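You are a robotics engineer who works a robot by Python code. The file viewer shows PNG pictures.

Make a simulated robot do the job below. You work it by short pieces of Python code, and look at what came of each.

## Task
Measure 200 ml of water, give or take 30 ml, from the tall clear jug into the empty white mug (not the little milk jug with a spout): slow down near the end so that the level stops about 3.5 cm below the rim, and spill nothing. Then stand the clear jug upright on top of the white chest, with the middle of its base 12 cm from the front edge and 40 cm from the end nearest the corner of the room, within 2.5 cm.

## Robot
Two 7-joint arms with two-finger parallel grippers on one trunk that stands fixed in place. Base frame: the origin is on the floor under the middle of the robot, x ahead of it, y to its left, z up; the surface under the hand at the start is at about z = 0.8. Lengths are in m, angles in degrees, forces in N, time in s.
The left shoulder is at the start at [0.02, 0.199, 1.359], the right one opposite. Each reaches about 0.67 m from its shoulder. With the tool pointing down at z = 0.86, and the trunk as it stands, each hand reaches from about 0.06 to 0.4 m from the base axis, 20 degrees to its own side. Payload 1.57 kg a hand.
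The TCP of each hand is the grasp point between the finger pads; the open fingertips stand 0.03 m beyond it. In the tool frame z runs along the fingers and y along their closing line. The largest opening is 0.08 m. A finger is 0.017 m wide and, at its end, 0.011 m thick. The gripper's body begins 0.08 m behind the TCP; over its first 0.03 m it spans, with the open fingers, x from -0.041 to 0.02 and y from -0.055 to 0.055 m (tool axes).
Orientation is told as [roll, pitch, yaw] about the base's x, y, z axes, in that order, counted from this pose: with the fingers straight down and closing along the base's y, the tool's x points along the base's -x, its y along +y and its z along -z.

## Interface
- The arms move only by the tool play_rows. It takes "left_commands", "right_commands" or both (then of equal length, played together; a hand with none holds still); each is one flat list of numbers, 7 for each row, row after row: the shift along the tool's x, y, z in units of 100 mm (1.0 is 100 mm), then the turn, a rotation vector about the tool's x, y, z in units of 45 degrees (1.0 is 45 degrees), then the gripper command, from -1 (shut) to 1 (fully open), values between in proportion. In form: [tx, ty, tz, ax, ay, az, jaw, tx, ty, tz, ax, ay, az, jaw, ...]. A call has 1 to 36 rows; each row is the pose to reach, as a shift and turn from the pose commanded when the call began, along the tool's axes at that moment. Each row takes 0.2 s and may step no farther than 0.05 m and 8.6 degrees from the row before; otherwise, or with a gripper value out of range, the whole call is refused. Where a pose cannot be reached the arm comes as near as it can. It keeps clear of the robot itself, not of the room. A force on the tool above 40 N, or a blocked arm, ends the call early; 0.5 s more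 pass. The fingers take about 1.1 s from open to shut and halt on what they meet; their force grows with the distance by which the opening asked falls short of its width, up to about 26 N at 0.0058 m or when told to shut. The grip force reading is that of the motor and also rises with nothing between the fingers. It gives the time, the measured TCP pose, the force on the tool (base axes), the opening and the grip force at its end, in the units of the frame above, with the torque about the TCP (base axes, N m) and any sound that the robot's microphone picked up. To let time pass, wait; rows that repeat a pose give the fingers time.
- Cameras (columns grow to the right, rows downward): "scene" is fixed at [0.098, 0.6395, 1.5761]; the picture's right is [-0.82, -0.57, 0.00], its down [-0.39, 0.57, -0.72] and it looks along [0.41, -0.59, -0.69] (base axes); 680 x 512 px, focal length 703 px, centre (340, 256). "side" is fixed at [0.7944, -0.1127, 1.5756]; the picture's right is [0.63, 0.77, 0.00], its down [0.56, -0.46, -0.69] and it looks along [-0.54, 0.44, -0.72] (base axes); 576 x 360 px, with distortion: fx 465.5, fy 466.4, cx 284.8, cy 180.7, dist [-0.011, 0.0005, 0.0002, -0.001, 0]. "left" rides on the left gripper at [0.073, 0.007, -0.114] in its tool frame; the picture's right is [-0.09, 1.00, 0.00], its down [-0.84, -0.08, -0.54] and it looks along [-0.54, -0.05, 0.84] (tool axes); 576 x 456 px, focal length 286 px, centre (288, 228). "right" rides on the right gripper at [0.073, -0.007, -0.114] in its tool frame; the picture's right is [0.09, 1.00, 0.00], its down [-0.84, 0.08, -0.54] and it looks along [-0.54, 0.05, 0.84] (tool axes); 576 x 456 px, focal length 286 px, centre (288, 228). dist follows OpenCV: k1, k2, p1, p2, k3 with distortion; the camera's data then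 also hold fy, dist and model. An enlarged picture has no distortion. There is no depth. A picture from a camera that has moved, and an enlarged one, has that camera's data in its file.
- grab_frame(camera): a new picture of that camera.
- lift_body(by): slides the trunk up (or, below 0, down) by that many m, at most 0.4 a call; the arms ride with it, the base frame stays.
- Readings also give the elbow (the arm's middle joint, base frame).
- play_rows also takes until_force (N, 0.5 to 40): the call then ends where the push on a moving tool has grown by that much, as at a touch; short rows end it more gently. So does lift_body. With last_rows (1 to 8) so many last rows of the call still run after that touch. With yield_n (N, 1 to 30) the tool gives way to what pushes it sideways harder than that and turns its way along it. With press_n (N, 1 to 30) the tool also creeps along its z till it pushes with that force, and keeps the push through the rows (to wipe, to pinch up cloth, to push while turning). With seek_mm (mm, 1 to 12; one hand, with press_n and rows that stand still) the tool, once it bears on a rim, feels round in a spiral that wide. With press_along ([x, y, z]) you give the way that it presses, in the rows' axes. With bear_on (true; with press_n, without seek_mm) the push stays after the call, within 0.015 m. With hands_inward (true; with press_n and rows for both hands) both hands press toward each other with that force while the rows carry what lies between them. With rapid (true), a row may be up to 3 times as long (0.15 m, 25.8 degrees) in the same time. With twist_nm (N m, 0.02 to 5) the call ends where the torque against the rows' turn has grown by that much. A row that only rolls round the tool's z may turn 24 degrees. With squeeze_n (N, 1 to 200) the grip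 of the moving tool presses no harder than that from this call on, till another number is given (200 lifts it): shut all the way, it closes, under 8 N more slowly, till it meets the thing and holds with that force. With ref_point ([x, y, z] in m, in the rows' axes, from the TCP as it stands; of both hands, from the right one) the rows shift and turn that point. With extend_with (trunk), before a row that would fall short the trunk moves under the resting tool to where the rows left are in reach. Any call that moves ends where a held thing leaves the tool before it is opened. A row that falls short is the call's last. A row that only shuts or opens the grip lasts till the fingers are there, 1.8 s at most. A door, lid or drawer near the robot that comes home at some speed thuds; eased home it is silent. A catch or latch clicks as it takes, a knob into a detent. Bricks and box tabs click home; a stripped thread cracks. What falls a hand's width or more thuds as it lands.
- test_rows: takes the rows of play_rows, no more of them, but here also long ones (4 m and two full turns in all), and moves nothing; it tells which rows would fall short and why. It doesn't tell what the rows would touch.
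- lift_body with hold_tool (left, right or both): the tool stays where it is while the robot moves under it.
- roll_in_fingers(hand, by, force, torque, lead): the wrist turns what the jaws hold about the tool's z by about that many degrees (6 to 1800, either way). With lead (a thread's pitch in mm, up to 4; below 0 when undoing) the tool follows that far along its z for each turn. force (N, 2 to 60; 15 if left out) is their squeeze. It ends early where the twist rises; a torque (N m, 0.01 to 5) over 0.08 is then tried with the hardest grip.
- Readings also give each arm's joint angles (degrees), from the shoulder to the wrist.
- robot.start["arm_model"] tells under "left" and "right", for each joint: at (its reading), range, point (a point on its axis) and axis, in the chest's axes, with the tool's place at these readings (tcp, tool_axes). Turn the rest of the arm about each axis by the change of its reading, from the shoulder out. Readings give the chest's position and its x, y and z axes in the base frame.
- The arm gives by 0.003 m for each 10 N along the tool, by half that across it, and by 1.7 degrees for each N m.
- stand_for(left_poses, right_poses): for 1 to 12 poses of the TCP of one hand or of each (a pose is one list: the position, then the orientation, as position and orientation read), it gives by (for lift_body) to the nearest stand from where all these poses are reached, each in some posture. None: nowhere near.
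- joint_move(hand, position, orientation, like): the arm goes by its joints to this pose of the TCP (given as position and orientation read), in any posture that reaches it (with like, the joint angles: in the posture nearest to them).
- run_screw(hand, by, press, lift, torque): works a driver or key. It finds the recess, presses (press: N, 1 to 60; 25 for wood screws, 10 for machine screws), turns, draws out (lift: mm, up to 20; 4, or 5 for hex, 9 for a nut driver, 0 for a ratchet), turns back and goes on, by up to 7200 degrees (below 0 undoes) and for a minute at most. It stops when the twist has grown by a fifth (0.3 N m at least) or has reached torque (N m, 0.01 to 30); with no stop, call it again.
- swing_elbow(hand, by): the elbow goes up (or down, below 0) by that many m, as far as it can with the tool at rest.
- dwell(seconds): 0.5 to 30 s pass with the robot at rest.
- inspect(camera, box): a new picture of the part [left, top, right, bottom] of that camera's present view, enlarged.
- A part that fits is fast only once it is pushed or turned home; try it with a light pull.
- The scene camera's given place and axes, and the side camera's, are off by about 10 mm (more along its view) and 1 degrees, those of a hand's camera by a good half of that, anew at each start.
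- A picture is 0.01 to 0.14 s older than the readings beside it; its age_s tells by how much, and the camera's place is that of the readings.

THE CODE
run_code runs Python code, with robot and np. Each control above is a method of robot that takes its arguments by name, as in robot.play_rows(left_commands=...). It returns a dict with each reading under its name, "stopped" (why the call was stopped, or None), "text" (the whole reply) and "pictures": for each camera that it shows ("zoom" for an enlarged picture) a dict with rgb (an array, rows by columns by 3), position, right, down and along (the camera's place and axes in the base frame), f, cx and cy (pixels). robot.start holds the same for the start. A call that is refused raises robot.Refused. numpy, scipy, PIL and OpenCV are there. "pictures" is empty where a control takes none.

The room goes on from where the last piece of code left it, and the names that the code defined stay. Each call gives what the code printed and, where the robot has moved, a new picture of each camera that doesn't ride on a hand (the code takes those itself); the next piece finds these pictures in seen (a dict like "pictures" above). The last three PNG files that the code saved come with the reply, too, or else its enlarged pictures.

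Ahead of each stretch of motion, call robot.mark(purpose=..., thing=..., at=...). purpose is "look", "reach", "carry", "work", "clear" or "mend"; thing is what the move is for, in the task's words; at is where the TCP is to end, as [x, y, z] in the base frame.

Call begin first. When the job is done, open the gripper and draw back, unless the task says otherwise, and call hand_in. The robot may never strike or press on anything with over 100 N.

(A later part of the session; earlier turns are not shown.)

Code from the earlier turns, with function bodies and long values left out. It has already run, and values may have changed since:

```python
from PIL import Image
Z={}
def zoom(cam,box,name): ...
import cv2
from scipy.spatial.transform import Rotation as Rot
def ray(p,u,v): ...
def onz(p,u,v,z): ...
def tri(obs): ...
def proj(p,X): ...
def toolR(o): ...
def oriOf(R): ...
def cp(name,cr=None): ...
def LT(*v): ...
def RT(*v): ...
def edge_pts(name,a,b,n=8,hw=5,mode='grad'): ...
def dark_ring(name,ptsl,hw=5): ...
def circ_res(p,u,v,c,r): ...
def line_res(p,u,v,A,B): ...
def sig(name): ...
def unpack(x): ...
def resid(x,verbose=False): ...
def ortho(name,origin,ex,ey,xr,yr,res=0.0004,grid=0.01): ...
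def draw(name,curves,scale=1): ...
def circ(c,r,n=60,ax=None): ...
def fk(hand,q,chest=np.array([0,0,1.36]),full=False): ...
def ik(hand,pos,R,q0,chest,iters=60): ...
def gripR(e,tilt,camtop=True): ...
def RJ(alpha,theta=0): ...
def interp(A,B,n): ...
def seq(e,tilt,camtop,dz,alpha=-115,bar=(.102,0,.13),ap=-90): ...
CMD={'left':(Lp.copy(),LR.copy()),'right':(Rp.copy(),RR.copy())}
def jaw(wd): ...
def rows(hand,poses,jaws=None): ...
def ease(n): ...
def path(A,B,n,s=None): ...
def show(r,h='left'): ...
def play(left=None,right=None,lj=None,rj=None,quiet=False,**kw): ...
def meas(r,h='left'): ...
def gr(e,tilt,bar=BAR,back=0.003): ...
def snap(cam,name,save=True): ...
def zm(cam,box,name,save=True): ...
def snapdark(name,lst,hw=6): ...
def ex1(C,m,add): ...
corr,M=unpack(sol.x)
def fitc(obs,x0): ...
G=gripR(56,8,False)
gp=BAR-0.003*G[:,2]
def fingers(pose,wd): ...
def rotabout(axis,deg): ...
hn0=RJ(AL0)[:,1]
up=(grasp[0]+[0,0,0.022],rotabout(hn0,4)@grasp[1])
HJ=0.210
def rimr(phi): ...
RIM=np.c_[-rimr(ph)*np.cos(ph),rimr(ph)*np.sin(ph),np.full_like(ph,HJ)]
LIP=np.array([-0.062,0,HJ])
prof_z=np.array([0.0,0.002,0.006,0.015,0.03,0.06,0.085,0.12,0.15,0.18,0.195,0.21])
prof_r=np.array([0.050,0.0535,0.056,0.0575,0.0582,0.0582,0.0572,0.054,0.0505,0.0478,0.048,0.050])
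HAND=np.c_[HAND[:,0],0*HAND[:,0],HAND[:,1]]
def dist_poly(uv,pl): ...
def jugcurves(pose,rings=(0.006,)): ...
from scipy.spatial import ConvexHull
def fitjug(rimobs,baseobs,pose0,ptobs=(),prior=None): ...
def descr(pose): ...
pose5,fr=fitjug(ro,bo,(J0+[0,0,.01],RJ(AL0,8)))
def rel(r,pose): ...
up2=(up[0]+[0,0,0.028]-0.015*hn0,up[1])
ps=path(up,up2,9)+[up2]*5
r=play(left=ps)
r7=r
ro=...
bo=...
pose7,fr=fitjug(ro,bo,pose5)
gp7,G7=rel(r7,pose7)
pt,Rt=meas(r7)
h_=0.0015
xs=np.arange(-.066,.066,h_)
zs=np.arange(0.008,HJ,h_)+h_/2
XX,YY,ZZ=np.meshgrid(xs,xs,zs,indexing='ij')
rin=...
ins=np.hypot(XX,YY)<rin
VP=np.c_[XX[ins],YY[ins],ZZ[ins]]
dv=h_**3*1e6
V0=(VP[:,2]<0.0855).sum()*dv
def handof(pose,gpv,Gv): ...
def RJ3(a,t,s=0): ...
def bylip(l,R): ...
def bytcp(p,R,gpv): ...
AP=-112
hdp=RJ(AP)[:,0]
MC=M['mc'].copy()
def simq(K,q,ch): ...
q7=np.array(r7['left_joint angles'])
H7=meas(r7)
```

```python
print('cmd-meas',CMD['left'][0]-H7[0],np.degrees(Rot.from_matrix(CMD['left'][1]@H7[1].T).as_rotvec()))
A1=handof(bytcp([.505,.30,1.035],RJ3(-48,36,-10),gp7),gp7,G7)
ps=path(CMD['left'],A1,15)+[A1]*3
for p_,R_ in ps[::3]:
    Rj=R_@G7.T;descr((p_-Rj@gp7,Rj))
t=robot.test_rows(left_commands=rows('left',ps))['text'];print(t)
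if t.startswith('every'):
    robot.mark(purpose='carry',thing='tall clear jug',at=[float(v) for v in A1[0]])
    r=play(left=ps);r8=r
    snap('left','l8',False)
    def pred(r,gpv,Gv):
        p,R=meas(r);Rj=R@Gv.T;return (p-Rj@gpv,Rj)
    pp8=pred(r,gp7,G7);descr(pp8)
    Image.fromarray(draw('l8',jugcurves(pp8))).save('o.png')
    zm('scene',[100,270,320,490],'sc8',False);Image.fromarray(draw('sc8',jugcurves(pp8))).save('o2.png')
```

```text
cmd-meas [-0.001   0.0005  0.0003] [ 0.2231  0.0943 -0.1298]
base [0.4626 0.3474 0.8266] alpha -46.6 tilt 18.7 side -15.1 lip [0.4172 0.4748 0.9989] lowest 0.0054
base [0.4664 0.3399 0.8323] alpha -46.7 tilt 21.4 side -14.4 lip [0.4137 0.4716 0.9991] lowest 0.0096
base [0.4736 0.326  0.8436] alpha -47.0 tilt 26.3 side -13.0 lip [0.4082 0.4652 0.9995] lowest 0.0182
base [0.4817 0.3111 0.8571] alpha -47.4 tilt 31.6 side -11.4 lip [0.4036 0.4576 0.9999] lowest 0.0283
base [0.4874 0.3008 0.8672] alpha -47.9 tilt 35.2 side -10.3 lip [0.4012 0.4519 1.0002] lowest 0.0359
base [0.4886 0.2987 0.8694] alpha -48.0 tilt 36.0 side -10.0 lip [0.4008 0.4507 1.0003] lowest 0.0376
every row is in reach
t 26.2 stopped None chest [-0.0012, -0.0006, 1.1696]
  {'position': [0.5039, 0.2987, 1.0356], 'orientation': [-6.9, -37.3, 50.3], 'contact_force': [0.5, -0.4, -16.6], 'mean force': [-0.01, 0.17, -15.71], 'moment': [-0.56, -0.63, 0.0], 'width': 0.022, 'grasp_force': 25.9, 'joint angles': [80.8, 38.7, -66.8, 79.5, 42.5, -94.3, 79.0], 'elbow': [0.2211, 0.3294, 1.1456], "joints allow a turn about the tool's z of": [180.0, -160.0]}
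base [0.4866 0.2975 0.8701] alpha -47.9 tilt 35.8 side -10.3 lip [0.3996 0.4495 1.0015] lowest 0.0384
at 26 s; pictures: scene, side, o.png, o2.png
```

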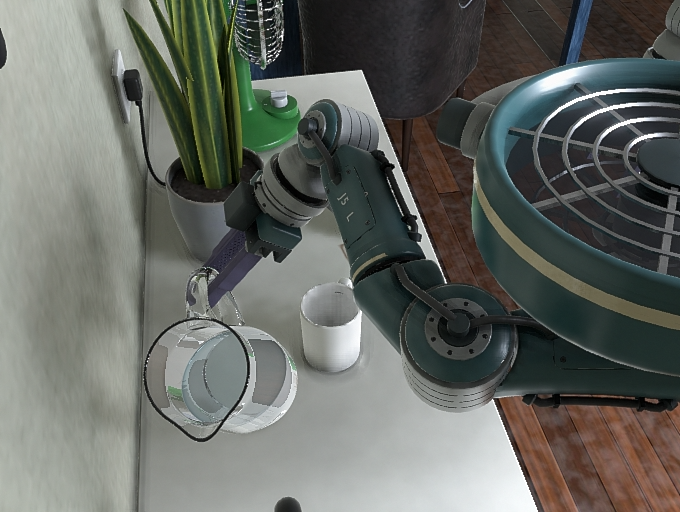

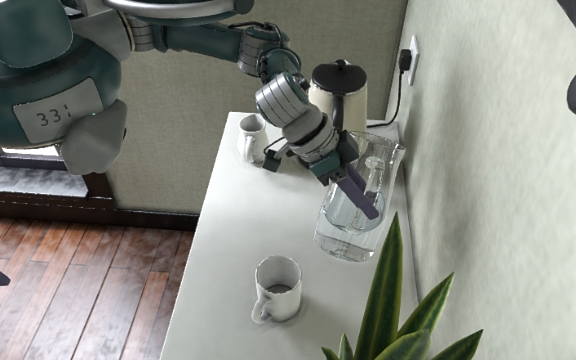

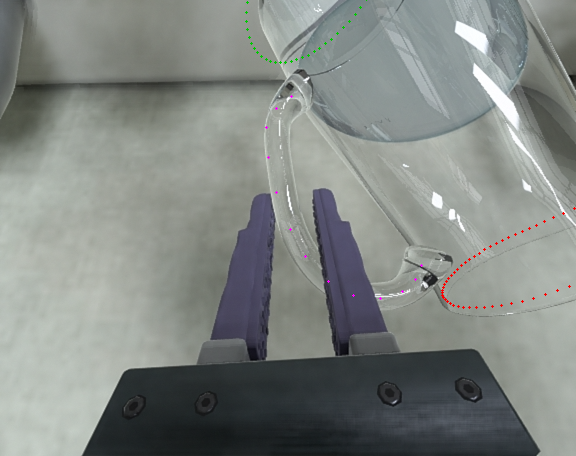

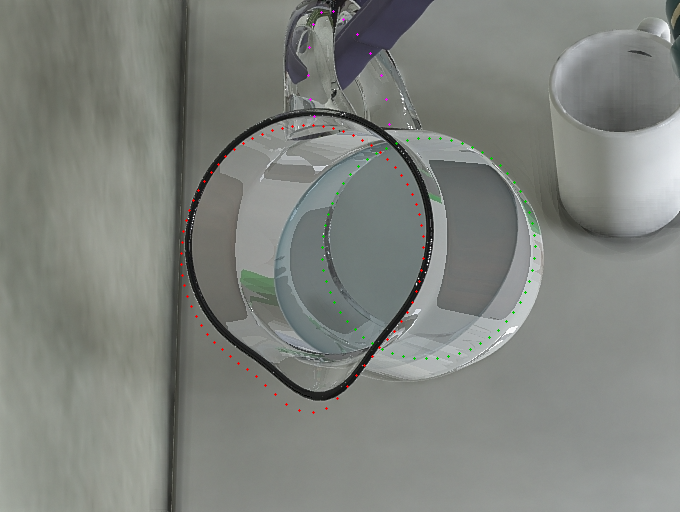

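```python
def ridge(name,s=1.5):
    g=Z[name]['rgb'].astype(np.float32).mean(2)
    return cv2.GaussianBlur(g,(0,0),s)-cv2.GaussianBlur(g,(0,0),s*3)
def autorim(name,pose,hw,step=8,thr=-8):
    p=cp(name);uv=proj(p,pose[0]+RIM@pose[1].T);g=ridge(name);H,W=g.shape;out=[]
    for i in range(1,len(uv)-1,step):
        c=uv[i]
        if not(5<c[0]<W-5 and 5<c[1]<H-5): continue
        d=uv[i+1]-uv[i-1];d/=np.linalg.norm(d);nn=np.array([-d[1],d[0]]);s=np.arange(-hw,hw+.01,.25);pr=0
        for k in(-2,0,2):
            q=c-.5+k*d+s[:,None]*nn
            pr=pr+cv2.remap(g,q[:,0].astype(np.float32)[None],q[:,1].astype(np.float32)[None],cv2.INTER_LINEAR,borderMode=cv2.BORDER_REPLICATE)[0]/3
        k=np.argmin(pr)
        if pr[k]<thr and 0<k<len(s)-1: out.append((name,*(c+s[k]*nn)))
    return out
def track(names,pose,r,gpv,bo=(),hws=(20,10,5,4)):
    pt=meas(r)[0]
    pri=lambda o,R:(o+R@gpv-pt)/0.002
    for hw in hws:
        ro=sum([autorim(n,pose,hw) for n in names],[])
        pose,fr=fitjug(ro,bo,pose,prior=pri)
    print('n',len(ro),'med res',np.median(abs(fr)).round(2));descr(pose)
    g_,G_=rel(r,pose);print('gp',g_,'slip',np.degrees(Rot.from_matrix(G@G_.T).as_rotvec()))
    return pose,g_,G_
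zm('side',[300,115,420,275],'sd8',False)
bo=[('sc8',u,v) for u,v in [(410,380),(460,368),(505,338),(533,295),(542,245),(530,200)]]
pose8,gp8,G8=track(['sc8','l8'],pp8,r8,gp7,bo)
Image.fromarray(np.hstack([draw('l8',jugcurves(pose8))[:358],draw('sd8',jugcurves(pose8))])).save('o.png');Image.fromarray(draw('sc8',jugcurves(pose8))).save('o2.png')
```

```text
n 50 med res 0.42
base [0.4808 0.299  0.8678] alpha -45.3 tilt 32.5 side -11.7 lip [0.3967 0.4447 1.0081] lowest 0.0383
gp [ 0.104  -0.011   0.1332] slip [-15.498  -18.9418  -2.2235]
at 26 s; pictures: o.png, o2.png
```

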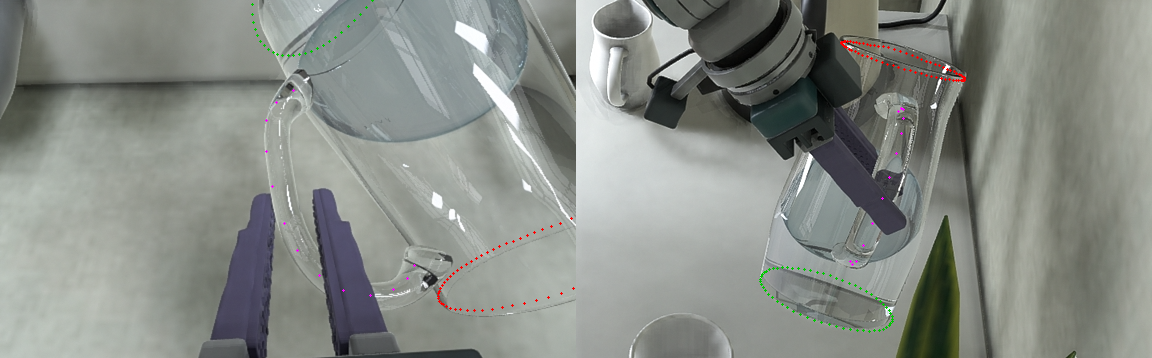

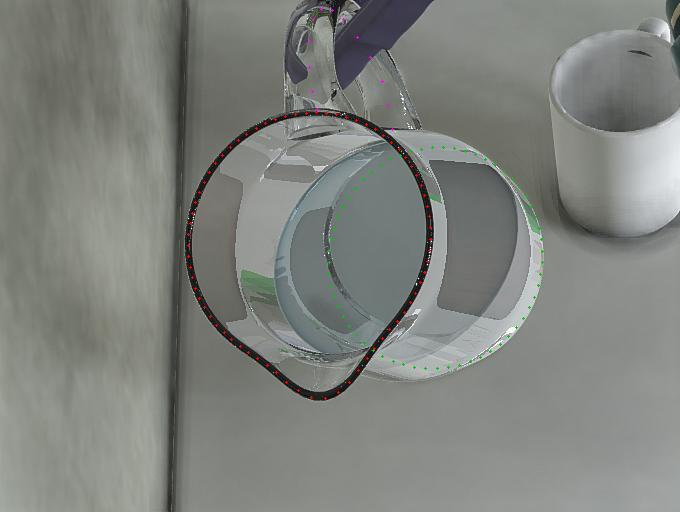

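```python
UP=0.105
robot.mark(purpose='carry',thing='tall clear jug',at=[float(v) for v in CMD['left'][0]+[0,0,UP]])
r=robot.lift_body(by=UP);show(r);r9=r
for h in CMD: CMD[h]=(CMD[h][0]+[0,0,UP],CMD[h][1])
snap('left','l9',False)
p9=pred(r,gp8,G8);descr(p9)
Image.fromarray(draw('l9',jugcurves(p9))).save('o.png')
from scipy.interpolate import CubicSpline,PchipInterpolator
def jugpath(keys,n,gpv,Gv):
    # keys: rows of (u, tcp x,y,z, alpha, tilt, side)
    k=np.array(keys,float);sp=PchipInterpolator(k[:,0],k[:,1:]);out=[]
    for t in ease(n):
        v=sp(t);out.append((v[:3],RJ3(*v[3:])@Gv))
    return out
def state(hp,Gv):
    a=Rot.from_matrix(hp[1]@Gv.T).as_euler('ZYX',degrees=True);return [*hp[0],a[0],-a[1],a[2]]
SURF=np.vstack([circ([0,0,z],np.interp(z,prof_z,prof_r),48) for z in np.r_[0,.003,np.arange(.01,HJ,.008)]]+[RIM[::4]])
mh=np.array([0.4773,0.0965,0])-MC*[1,1,0];mh/=np.linalg.norm(mh)
from scipy.spatial import cKDTree
OBS={'mug':np.vstack([circ([MC[0],MC[1],z],.0395,90) for z in np.arange(.805,.8961,.007)]+[MC*[1,1,0]+mh*(.04+.037*np.sin(t))+[0,0,.853+.036*np.cos(t)] for t in np.linspace(0,np.pi,20)]),
 'green':np.vstack([circ([.563,-.068,z],.042,40) for z in np.arange(.805,.9,.01)]),
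 'pot':np.vstack([circ([.728,.08,z],.085,40) for z in np.arange(.805,1.2,.02)])}
TR={k:cKDTree(v) for k,v in OBS.items()}
def clear(hp,gpv,Gv):
    Rj=hp[1]@Gv.T;o=hp[0]-Rj@gpv;X=o+SURF@Rj.T
    return {k:round(float(t.query(X)[0].min()),3) for k,t in TR.items()}|{'table':round(float(X[:,2].min()-M['zt']),3)}
T48=handof(bylip(MC+0.022*hdp+[0,0,.085],RJ3(AP,50)),gp8,G8)
keys=[[0,*state(CMD['left'],G8)],[0.5,0.44,0.13,1.14,-82,38,-5],[0.78,0.392,0.01,1.115,-104,44,-1],[1,*state(T48,G8)]]
ps=jugpath(keys,32,gp8,G8)+[T48]*3
for hp in ps[::3]: print(np.round(state(hp,G8),3),clear(hp,gp8,G8))
print(robot.test_rows(left_commands=rows('left',ps))['text'])
```

```text
t 28.7 stopped None chest [-0.0012, -0.0006, 1.264]
  {'position': [0.5053, 0.2998, 1.1399], 'orientation': [-6.9, -37.3, 50.3], 'contact_force': [-0.1, -0.1, -16.0], 'moment': [-0.56, -0.67, 0.01], 'width': 0.0214, 'grasp_force': 26.3, 'joint angles': [81.4, 38.5, -65.8, 79.3, 42.5, -95.5, 78.2], 'elbow': [0.2226, 0.3311, 1.2433]}
base [0.4822 0.3001 0.9721] alpha -45.3 tilt 32.5 side -11.7 lip [0.3981 0.4458 1.1124] lowest 0.1426
[  0.505   0.299   1.14  -45.583  32.699 -11.416] {'mug': 0.106, 'green': 0.311, 'pot': 0.2, 'table': 0.143}
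[  0.501   0.289   1.14  -48.08   32.858 -10.985] {'mug': 0.102, 'green': 0.303, 'pot': 0.195, 'table': 0.143}
[  0.492   0.266   1.14  -53.428  33.345 -10.057] {'mug': 0.093, 'green': 0.286, 'pot': 0.186, 'table': 0.142}
[  0.479   0.231   1.14  -61.28   34.353  -8.682] {'mug': 0.078, 'green': 0.258, 'pot': 0.172, 'table': 0.141}
[  0.461   0.184   1.14  -71.067  35.956  -6.951] {'mug': 0.051, 'green': 0.221, 'pot': 0.159, 'table': 0.14}
[  0.44   0.13   1.14 -82.    38.    -5.  ] {'mug': 0.045, 'green': 0.178, 'pot': 0.153, 'table': 0.138}
[  0.413   0.058   1.132 -94.39   40.785  -2.676] {'mug': 0.052, 'green': 0.124, 'pot': 0.162, 'table': 0.128}
[   0.392    0.01     1.115 -103.89    43.947   -1.015] {'mug': 0.083, 'green': 0.096, 'pot': 0.164, 'table': 0.111}
[   0.383    0.001    1.093 -108.725   46.747   -0.339] {'mug': 0.081, 'green': 0.089, 'pot': 0.162, 'table': 0.088}
[   0.379   -0.003    1.071 -111.168   48.878   -0.049] {'mug': 0.071, 'green': 0.088, 'pot': 0.162, 'table': 0.065}
[   0.378   -0.004    1.06  -111.957   49.928   -0.001] {'mug': 0.065, 'green': 0.087, 'pot': 0.162, 'table': 0.054}
[   0.378   -0.004    1.059 -112.      50.       0.   ] {'mug': 0.064, 'green': 0.087, 'pot': 0.162, 'table': 0.053}
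every row is in reach
at 29 s; pictures: scene, side, o.png
```

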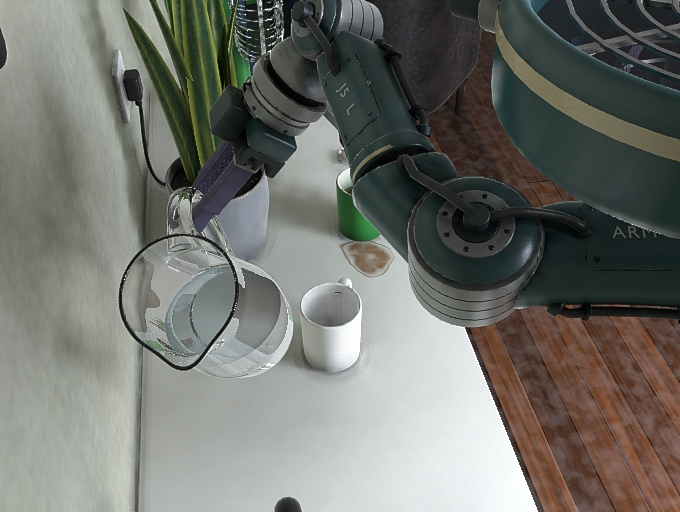

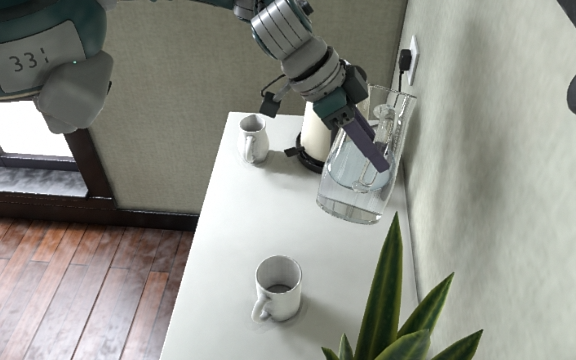

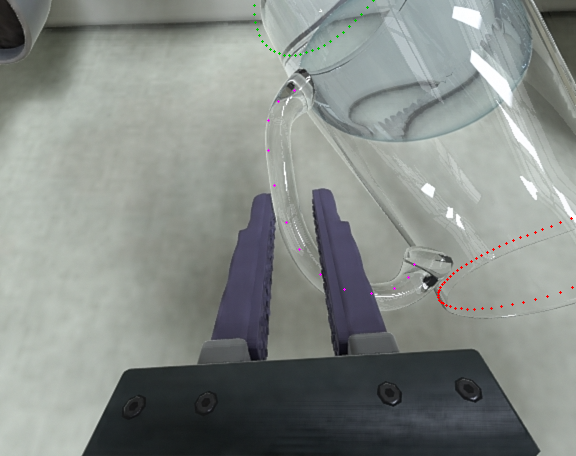

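```python
T55=handof(bylip(MC+0.022*hdp+[0,0,.068],RJ3(AP,55)),gp8,G8)
keys=[[0,*state(CMD['left'],G8)],[0.5,0.44,0.13,1.14,-82,39,-5],[0.78,0.394,0.015,1.115,-104,46,-1],[1,*state(T55,G8)]]
ps=jugpath(keys,32,gp8,G8)+[T55]*4
print(np.round(state(T55,G8),3),clear(T55,gp8,G8))
t=robot.test_rows(left_commands=rows('left',ps))['text'];print(t)
if t.startswith('every'):
    robot.mark(purpose='carry',thing='tall clear jug',at=[float(v) for v in T55[0]])
    r=play(left=ps);r10=r
    snap('left','l10',False);snap('right','r10',False)
    p10=pred(r,gp8,G8);descr(p10)
    Image.fromarray(np.hstack([draw('l10',jugcurves(p10)),draw('r10',jugcurves(p10))])).save('o.png')
    zm('scene',[260,120,480,385],'sc10',False);zm('side',[150,190,350,360],'sd10',False)
    Image.fromarray(draw('sc10',jugcurves(p10))).save('o2.png');Image.fromarray(draw('sd10',jugcurves(p10))).save('o3.png')
```

```text
[   0.381    0.003    1.056 -112.      55.       0.   ] {'mug': 0.058, 'green': 0.087, 'pot': 0.161, 'table': 0.051}
every row is in reach
t 36.8 stopped None chest [-0.0011, -0.0002, 1.2676]
  {'position': [0.3818, 0.0022, 1.0556], 'orientation': [-37.4, -37.9, 10.6], 'contact_force': [0.5, 0.0, -15.2], 'mean force': [0.42, 0.05, -15.76], 'moment': [-0.45, 0.12, -0.01], 'width': 0.0162, 'grasp_force': 23.6, 'joint angles': [54.9, 35.8, -71.5, 122.4, 30.7, -62.0, 81.9], 'elbow': [0.195, 0.3189, 1.155], "joints allow a turn about the tool's z of": [140.0, -150.0]}
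base [ 0.3731 -0.048   0.8941] alpha -112.2 tilt 55.1 side -0.0 lip [0.4516 0.1443 0.9634] lowest 0.0503
at 37 s; pictures: scene, side, o.png, o2.png, o3.png
```

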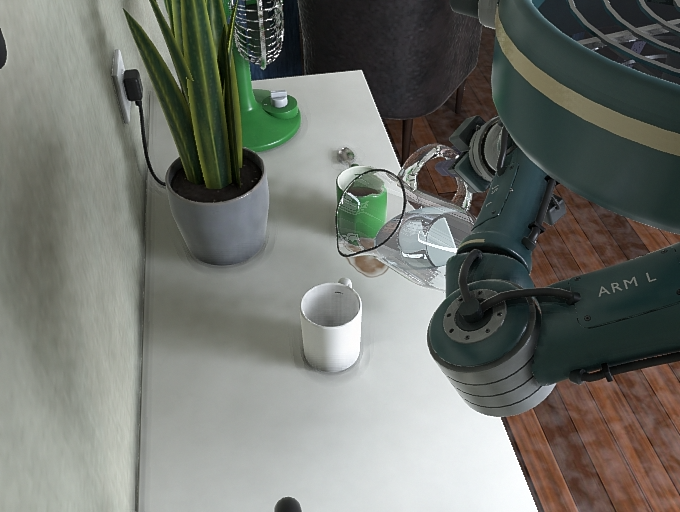

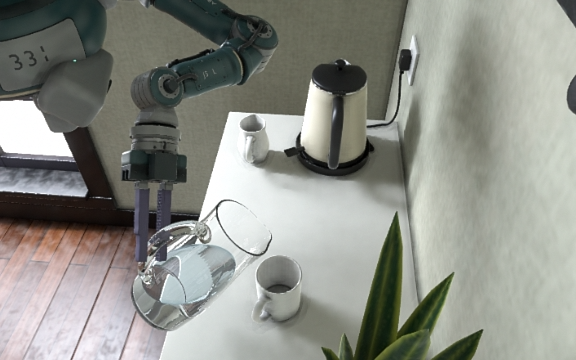

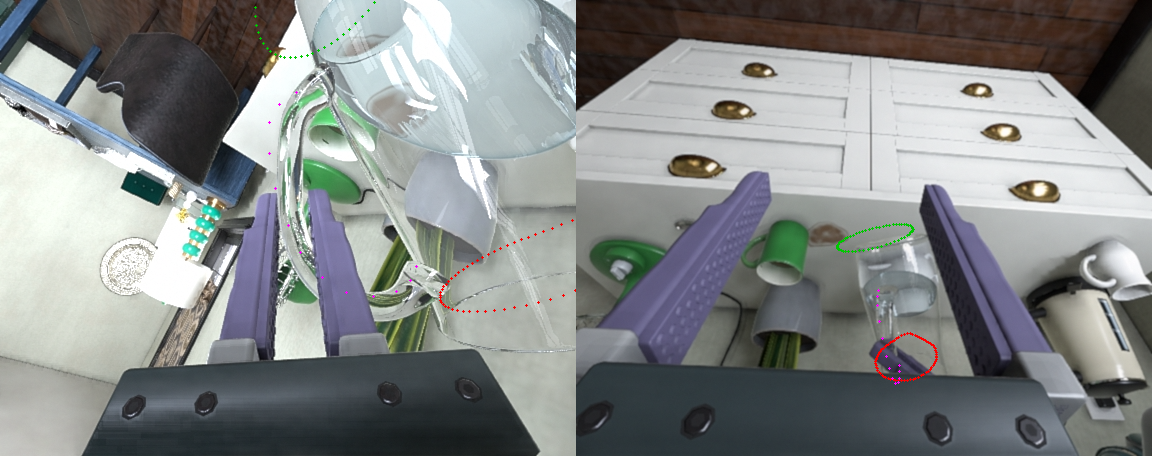

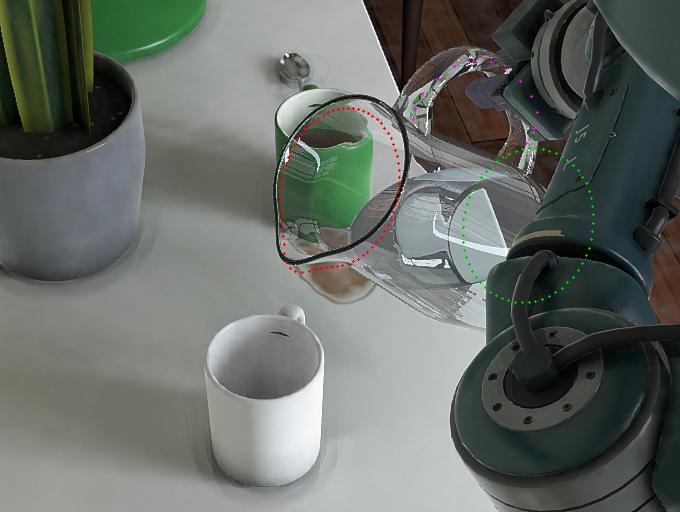

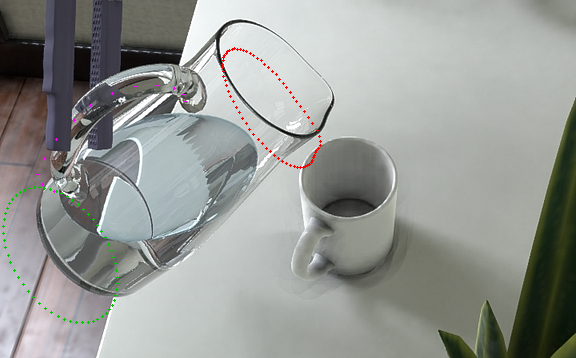

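```python
ro=[('sc10',u,v) for u,v in [(277,215),(283,165),(305,125),(335,101),(365,97),(395,115),(407,155),(398,205),(370,243),(335,256),(288,261),(279,245)]]\
  +[('sd10',u,v) for u,v in [(217,42),(228,24),(245,21),(280,38),(315,68),(332,95),(325,118),(312,135),(285,131),(255,110),(228,75)]]
bo=[('sd10',u,v) for u,v in [(37,215),(45,245),(65,274),(90,291),(115,295)]]
pose,fr=fitjug(ro,bo,(p10[0],RJ3(-112,42,0)));descr(pose)
pose10,gp10,G10=track(['sc10','sd10','l10'],pose,r10,gp8,bo,hws=(5,4))
Image.fromarray(np.hstack([draw('l10',jugcurves(pose10))[:358],draw('sd10',jugcurves(pose10))])).save('o.png');Image.fromarray(draw('sc10',jugcurves(pose10))).save('o2.png')
pt,Rt=meas(r10)
print(((pose10[0]+HAND@pose10[1].T)-pt)@Rt*1000)
```

```text
base [ 0.3692 -0.0146  0.8861] alpha -104.7 tilt 44.8 side -6.8 lip [0.4415 0.1639 0.9902] lowest 0.0484
n 96 med res 0.33
base [ 0.3697 -0.0135  0.8859] alpha -102.6 tilt 44.1 side -8.7 lip [0.4418 0.1641 0.9916] lowest 0.0485
gp [ 0.1053 -0.012   0.134 ] slip [-17.5876  -7.6072   3.091 ]
[[-32.0005  60.7053  -9.0725]
 [-36.4731  55.0371 -12.6596]
 [-39.2843  45.6735 -14.988 ]
 [-38.711   33.0408 -14.6978]
 [-34.1374  20.0284 -11.2685]
 [-25.7069   9.7946  -4.7726]
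 [-13.4195   2.3394   4.7898]
 [ -0.9676  -0.5128  14.5399]
 [ 15.895   -1.8182  27.7762]
 [ 31.7526  -0.1785  40.26  ]
 [ 45.7437   4.1934  51.3116]
 [ 53.3142  12.9088  57.3721]
 [ 57.2949  23.9302  60.6406]]
at 37 s; pictures: o.png, o2.png
```

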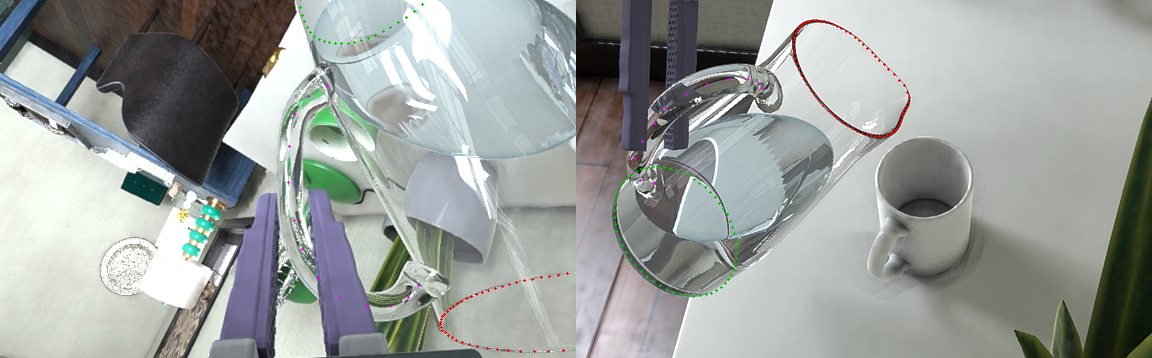

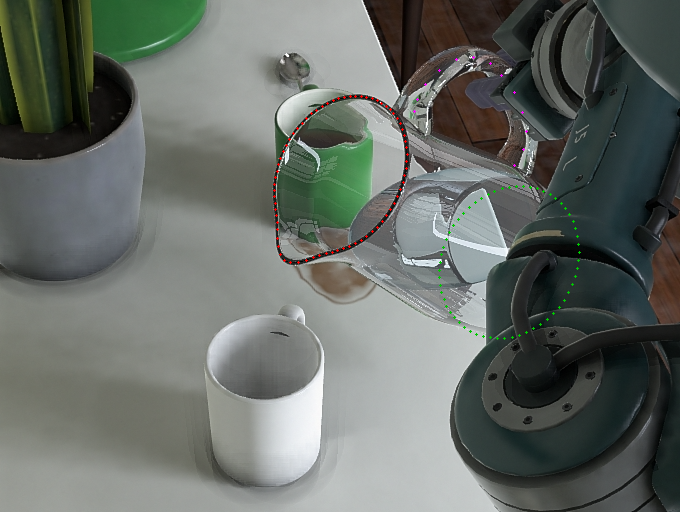

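```python
AP=-106;hdp=RJ(AP)[:,0]
def lipstate(hp,gpv,Gv):
    Rj=hp[1]@Gv.T;o=hp[0]-Rj@gpv;a=Rot.from_matrix(Rj).as_euler('ZYX',degrees=True)
    return np.array([*(o+Rj@LIP),a[0],-a[1],a[2]])
def lippath(s0,s1,ss,gpv,Gv):
    return [handof(bylip((s0+(s1-s0)*t)[:3],RJ3(*(s0+(s1-s0)*t)[3:])),gpv,Gv) for t in ss]
s0=lipstate(CMD['left'],gp10,G10);s1=np.r_[MC+0.012*hdp+[0,0,.045],AP,58,0]
print(s0,s1)
ps=lippath(s0,s1,np.r_[ease(16),1,1,1],gp10,G10)
for hp in ps[::4]: print(np.round(state(hp,G10),3),clear(hp,gp10,G10))
s2=np.r_[MC+0.012*hdp+[0,0,.022],AP,71,0];ext=lippath(s1,s2,ease(8),gp10,G10)
for hp in ext[::2]: print(np.round(state(hp,G10),3),clear(hp,gp10,G10))
t=robot.test_rows(left_commands=rows('left',ps+ext))['text'];print(t)
if t.startswith('every'):
    robot.mark(purpose='work',thing='tall clear jug',at=[float(v) for v in ps[-1][0]])
    r=play(left=ps);r11=r
    snap('left','l11',False);zm('scene',[260,150,450,385],'sc11',False);zm('side',[150,205,330,360],'sd11',False)
    p11=pred(r,gp10,G10);descr(p11)
    Image.fromarray(np.hstack([draw('l11',jugcurves(p11))[:358],draw('sd11',jugcurves(p11))])).save('o.png');Image.fromarray(draw('sc11',jugcurves(p11))).save('o2.png')
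```

```text
[   0.4404    0.1655    0.9922 -102.3861   44.0631   -8.6553] [   0.4552    0.1546    0.941  -106.       58.        0.    ]
[   0.381    0.003    1.056 -102.421   44.197   -8.572] {'mug': 0.053, 'green': 0.1, 'pot': 0.167, 'table': 0.049}
[   0.385    0.004    1.053 -103.189   47.16    -6.732] {'mug': 0.05, 'green': 0.092, 'pot': 0.164, 'table': 0.046}
[   0.393    0.007    1.048 -104.546   52.391   -3.483] {'mug': 0.045, 'green': 0.079, 'pot': 0.158, 'table': 0.041}
[   0.399    0.01     1.044 -105.695   56.826   -0.729] {'mug': 0.038, 'green': 0.068, 'pot': 0.153, 'table': 0.038}
[   0.401    0.011    1.043 -106.      58.       0.   ] {'mug': 0.036, 'green': 0.065, 'pot': 0.152, 'table': 0.037}
[   0.402    0.012    1.043 -106.      58.495   -0.   ] {'mug': 0.036, 'green': 0.065, 'pot': 0.151, 'table': 0.038}
[   0.403    0.018    1.046 -106.      62.013    0.   ] {'mug': 0.034, 'green': 0.065, 'pot': 0.151, 'table': 0.043}
[   0.406    0.028    1.049 -106.      66.987   -0.   ] {'mug': 0.03, 'green': 0.066, 'pot': 0.15, 'table': 0.05}
[   0.408    0.035    1.051 -106.      70.505   -0.   ] {'mug': 0.026, 'green': 0.067, 'pot': 0.15, 'table': 0.056}
every row is in reach
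t 40.7 stopped None chest [-0.0011, -0.0002, 1.2676]
  {'position': [0.4021, 0.0103, 1.042], 'orientation': [-55.4, -35.2, 24.7], 'contact_force': [0.1, 0.1, -15.3], 'mean force': [0.13, -0.08, -15.8], 'moment': [-0.13, 0.1, 0.0], 'width': 0.0148, 'grasp_force': 18.7, 'joint angles': [43.2, 39.9, -66.5, 116.9, 22.0, -41.2, 87.0], 'elbow': [0.1636, 0.3366, 1.1291], "joints allow a turn about the tool's z of": [190.0, -160.0]}
base [ 0.3975 -0.0481  0.8815] alpha -105.9 tilt 57.9 side -0.2 lip [0.4559 0.1544 0.9407] lowest 0.0362
at 42 s; pictures: scene, side, o.png, o2.png
```

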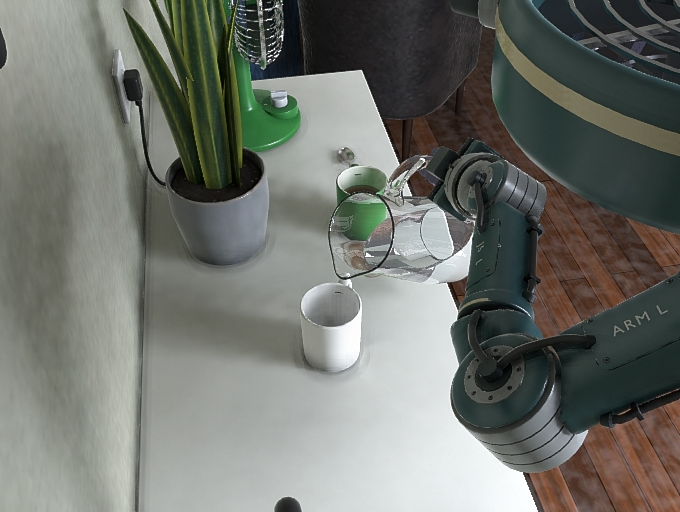

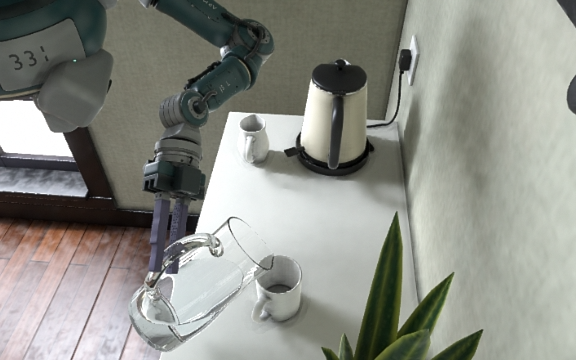

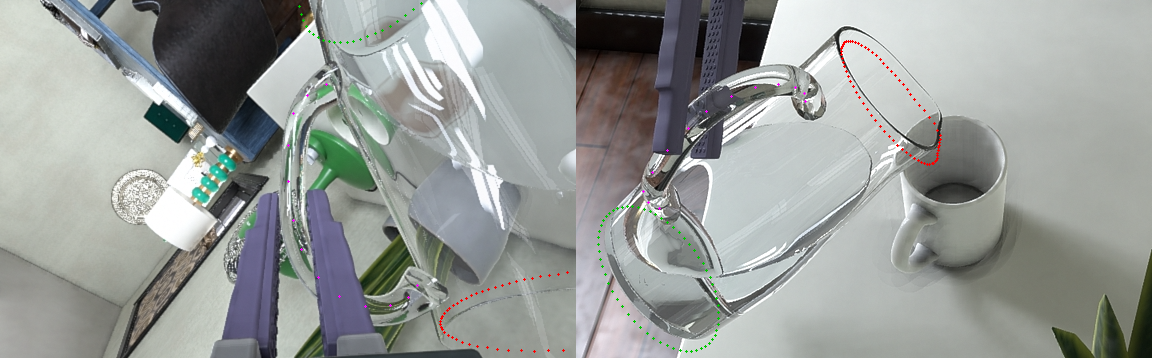

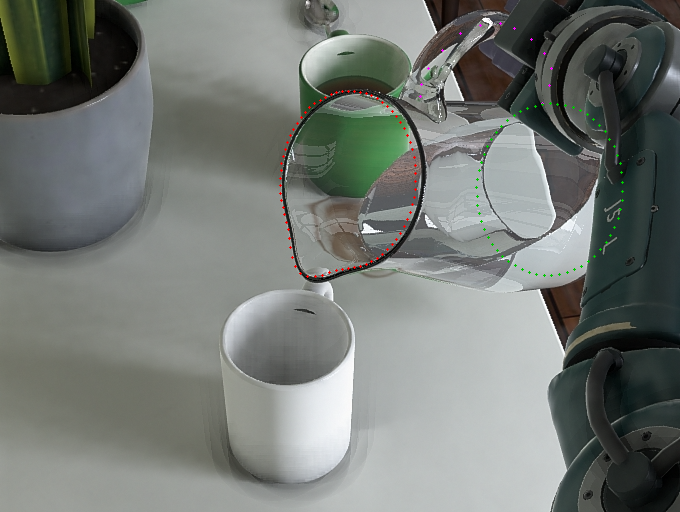

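```python
bo=[('sd11',u,v) for u,v in [(31,237),(40,268),(62,303),(90,328),(118,339)]]
ro=[('sc11',u,v) for u,v in [(285,185),(292,140),(320,103),(360,91),(400,103),(423,145),(423,200),(400,248),(360,270),(315,280),(296,255),(288,215)]]\
 +[('sd11',u,v) for u,v in [(261,42),(270,27),(300,43),(335,78),(364,115),(362,140),(350,148),(320,127),(285,85)]]
pose,fr=fitjug(ro,bo,p11);descr(pose)
pose11,gp11,G11=track(['sc11','sd11','l11'],pose,r11,gp10,bo,hws=(5,4))
pt,Rt=meas(r11)
print(((pose11[0]+HAND[5:10]@pose11[1].T)-pt)@Rt*1000)
def waterline(pose,V):
    hh=(VP@pose[1].T)[:,2]+pose[0][2];z=np.sort(hh)[int(V/dv)]
    X=pose[0]+VP@pose[1].T;S_=X[abs(X[:,2]-z)<0.0005];h=ConvexHull(S_[:,:2]).vertices;pl=S_[np.r_[h,h[0]]];pl[:,2]=z
    return z,np.vstack([np.linspace(a,b,max(2,int(np.linalg.norm(a-b)/.004)))for a,b in zip(pl[:-1],pl[1:])])
zw,wl=waterline(pose11,V0);print('water z',zw,'lip',(pose11[0]+pose11[1]@LIP)[2])
cu=jugcurves(pose11)+[(wl,(0,0,255))]
Image.fromarray(np.hstack([draw('l11',cu)[:358],draw('sd11',cu)])).save('o.png');Image.fromarray(draw('sc11',cu)).save('o2.png')
```

```text
base [ 0.3948 -0.0384  0.8789] alpha -101.9 tilt 54.7 side -2.6 lip [0.4466 0.1622 0.9497] lowest 0.0353
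n 95 med res 0.31
base [ 0.3924 -0.0374  0.878 ] alpha -99.4 tilt 54.4 side -5.6 lip [0.4463 0.1626 0.9491] lowest 0.0344
gp [ 0.1052 -0.0114  0.1345] slip [-17.9137  -3.836    6.3321]
[[-25.1739   8.947   -5.3761]
 [-12.6828   2.3811   4.5668]
 [ -0.0507   0.4183  14.3047]
 [ 17.0417   0.3108  27.3081]
 [ 33.0994   3.0699  39.3305]]
water z 0.9295664114265589 lip 0.949079138329814
at 42 s; pictures: o.png, o2.png
```

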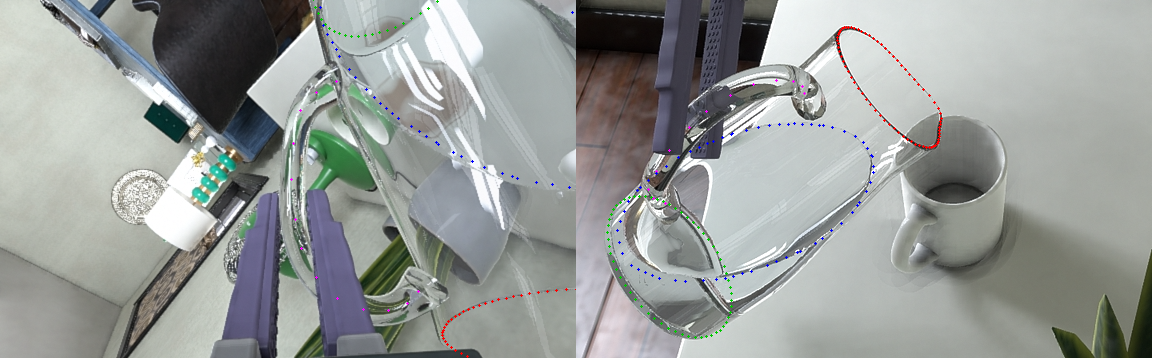

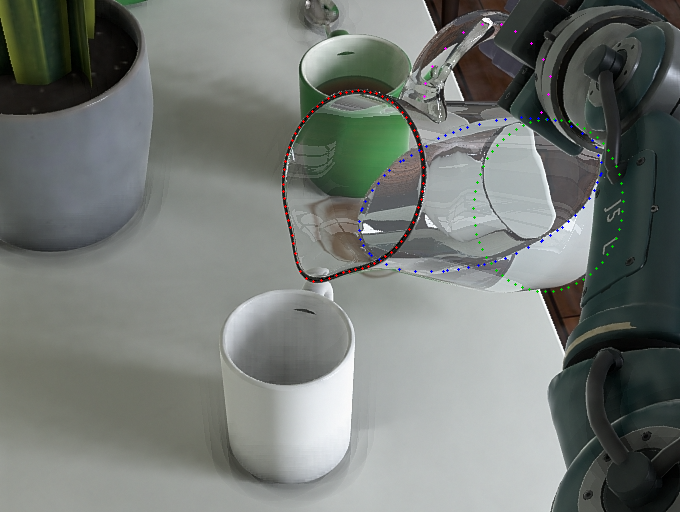

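```python
AP=-103;hdp=RJ(AP)[:,0]
s0=lipstate(CMD['left'],gp11,G11);s1=np.r_[MC+0.012*hdp+[0,0,.029],AP,62,-1]
ps=lippath(s0,s1,np.r_[ease(12),1,1,1],gp11,G11)
print(clear(ps[-1],gp11,G11))
t=robot.test_rows(left_commands=rows('left',ps))['text'];print(t)
def look(r,tag,gpv,Gv,V,bo=(),hws=(12,6,4)):
    snap('left','l'+tag,False);zm('scene',[260,170,450,385],'sc'+tag,False);zm('side',[150,205,330,360],'sd'+tag,False)
    pose,g1,G1=track(['sc'+tag,'sd'+tag,'l'+tag],pred(r,gpv,Gv),r,gpv,bo,hws=hws)
    zw,wl=waterline(pose,V);print('water z',round(zw,4),'lip',(pose[0]+pose[1]@LIP)[2].round(4),'lip-mug',(pose[0]+pose[1]@LIP-MC))
    cu=jugcurves(pose)+[(wl[::2],(0,0,255))]
    Image.fromarray(np.hstack([draw('l'+tag,cu)[:358],draw('sd'+tag,cu)])).save('o.png');Image.fromarray(draw('sc'+tag,cu)).save('o2.png')
    return pose,g1,G1
if t.startswith('every'):
    robot.mark(purpose='work',thing='tall clear jug',at=[float(v) for v in ps[-1][0]])
    r=play(left=ps);r12=r
    pose12,gp12,G12=look(r,'12',gp11,G11,V0)
def oncyl(name,u,v,rad,far=True):
    o,d=ray(cp(name),u,v);a_=d[:2]@d[:2];b_=2*((o-MC)[:2]@d[:2]);c_=((o-MC)[:2]**2).sum()-rad**2
    ts=np.roots([a_,b_,c_]).real;return o+d*(ts.max() if far else ts.min())
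cu=[(circ(MC,.0395,80),(255,0,0)),(circ(MC,.0358,80),(0,160,0)),(circ(MC-[0,0,.035],.0358,80),(0,0,255)),(circ(MC-[0,0,.088],.034,80),(255,0,255))]
Image.fromarray(np.hstack([draw('sd_mug1',cu),draw('sc_mug1',cu)[:358]])).save('o3.png')
print(oncyl('sd_mug',283,156,.0358)-MC)
```

```text
{'mug': 0.026, 'green': 0.058, 'pot': 0.149, 'table': 0.034}
every row is in reach
t 44.8 stopped None chest [-0.0011, -0.0002, 1.2676]
  {'position': [0.4115, 0.0146, 1.0372], 'orientation': [-64.2, -32.3, 29.7], 'contact_force': [0.8, 0.0, -15.1], 'mean force': [0.11, -0.32, -15.55], 'moment': [0.11, 0.12, 0.01], 'width': 0.0148, 'grasp_force': 19.3, 'joint angles': [38.3, 41.1, -63.8, 112.0, 20.9, -28.5, 88.2], 'elbow': [0.1498, 0.3387, 1.1222], "joints allow a turn about the tool's z of": [240.0, -160.0]}
n 87 med res 0.33
base [ 0.4037 -0.0538  0.8818] alpha -103.2 tilt 62.0 side -0.9 lip [0.4562 0.1542 0.9257] lowest 0.0341
gp [ 0.1051 -0.0103  0.1332] slip [-17.8006  -3.8272   6.2138]
water z 0.9244 lip 0.9257 lip-mug [-0.0023 -0.012   0.0298]
[-0.0279  0.0224 -0.0917]
at 45 s; pictures: scene, side, o.png, o2.png, o3.png
```

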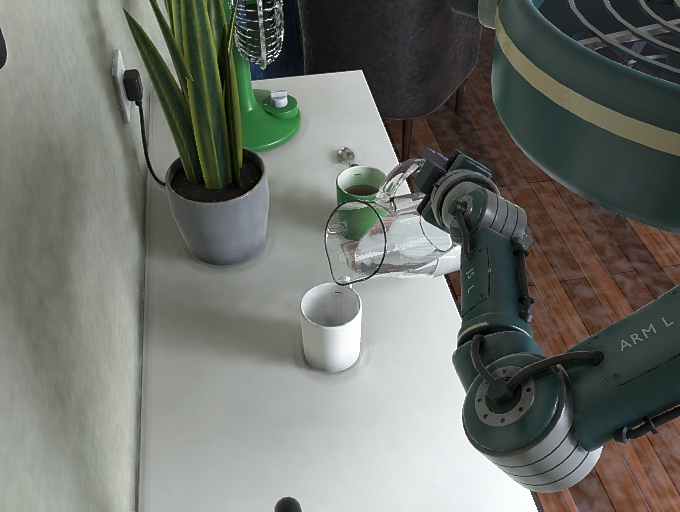

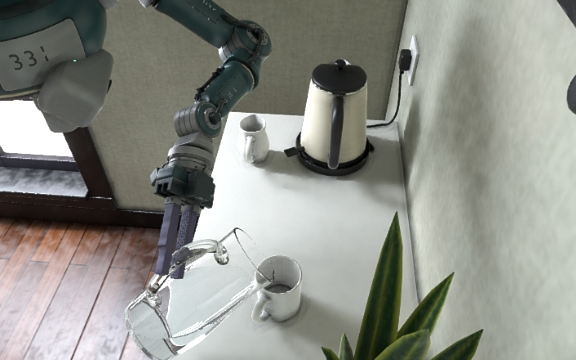

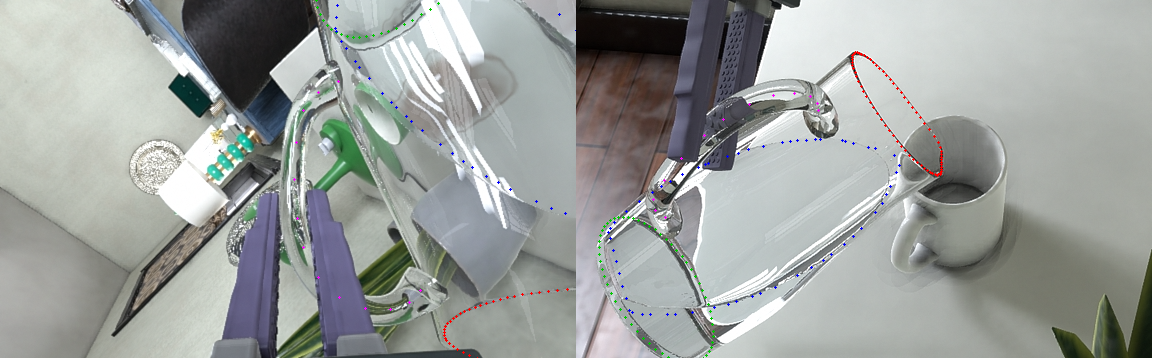

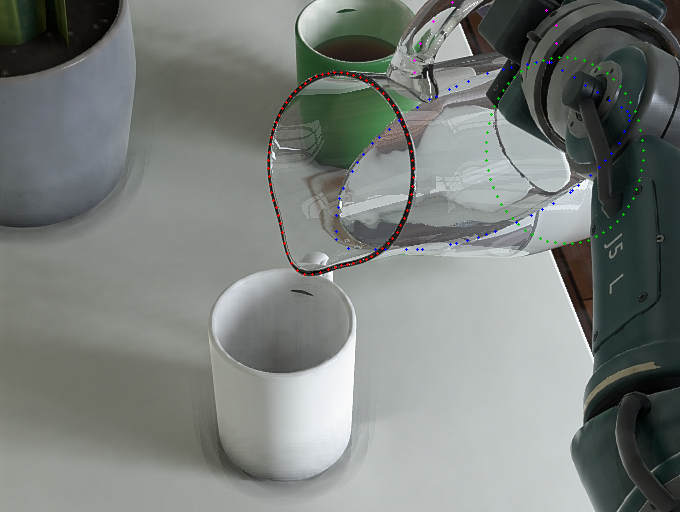

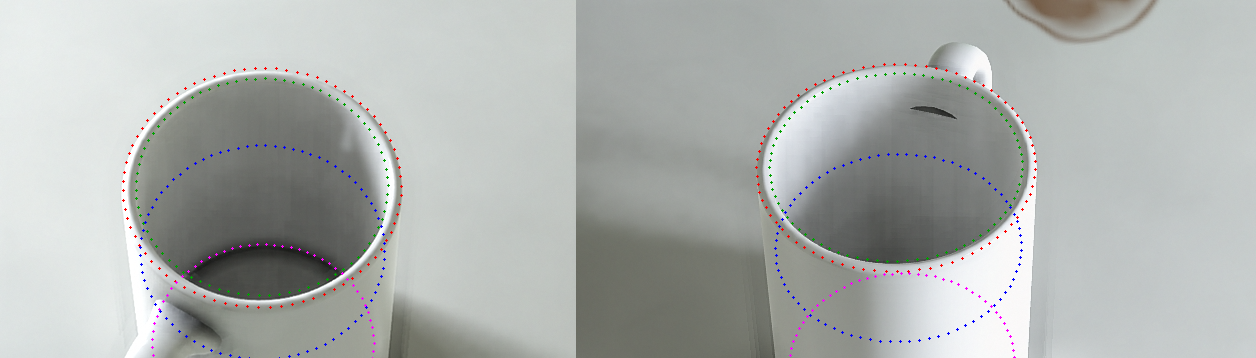

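```python
gpP,GP=gp12,G12
def tiltto(th,n,hold=0,h=0.024,back=0.008,quiet=True):
    s0=lipstate(CMD['left'],gpP,GP);s1=np.r_[MC+back*hdp+[0,0,h],AP,th,-1]
    ps=lippath(s0,s1,np.r_[ease(n),np.ones(hold)],gpP,GP)
    robot.mark(purpose='work',thing='tall clear jug',at=[float(v) for v in ps[-1][0]])
    r=play(left=ps,quiet=quiet)
    print('t',r['clock'],'lip',lipstate(meas(r),gpP,GP).round(3),'F',r.get('left_mean force'),'M',r['left_moment'],'w',r['left_width'],[ (k,v) for k,v in r.items() if 'sound' in k])
    return r
def mugviews(tag,levels=(.035,)):
    zm('side',[235,243,331,303],'sdm'+tag,False);zm('scene',[275,262,395,352],'scm'+tag,False)
    a,b=Z['sdm'+tag]['rgb'],Z['scm'+tag]['rgb']
    return np.hstack([np.pad(a,((0,154),(0,0),(0,0))),b])
r=tiltto(66,10,3)
i1=mugviews('13');Image.fromarray(i1).save('o.png')
r=robot.dwell(seconds=1.5);print(r['clock'],r['left_mean force'],r['left_moment'])
i2=mugviews('14');Image.fromarray(i2).save('o2.png')
```

```text
t 48.0 lip [   0.456    0.157    0.92  -103.294   65.864   -0.598] F [0.22, -0.04, -15.0] M [0.16, 0.11, -0.01] w 0.0148 []
51.1 [0.09, 0.01, -15.38] [0.17, 0.12, -0.03]
at 52 s; pictures: scene, side, o.png, o2.png
```

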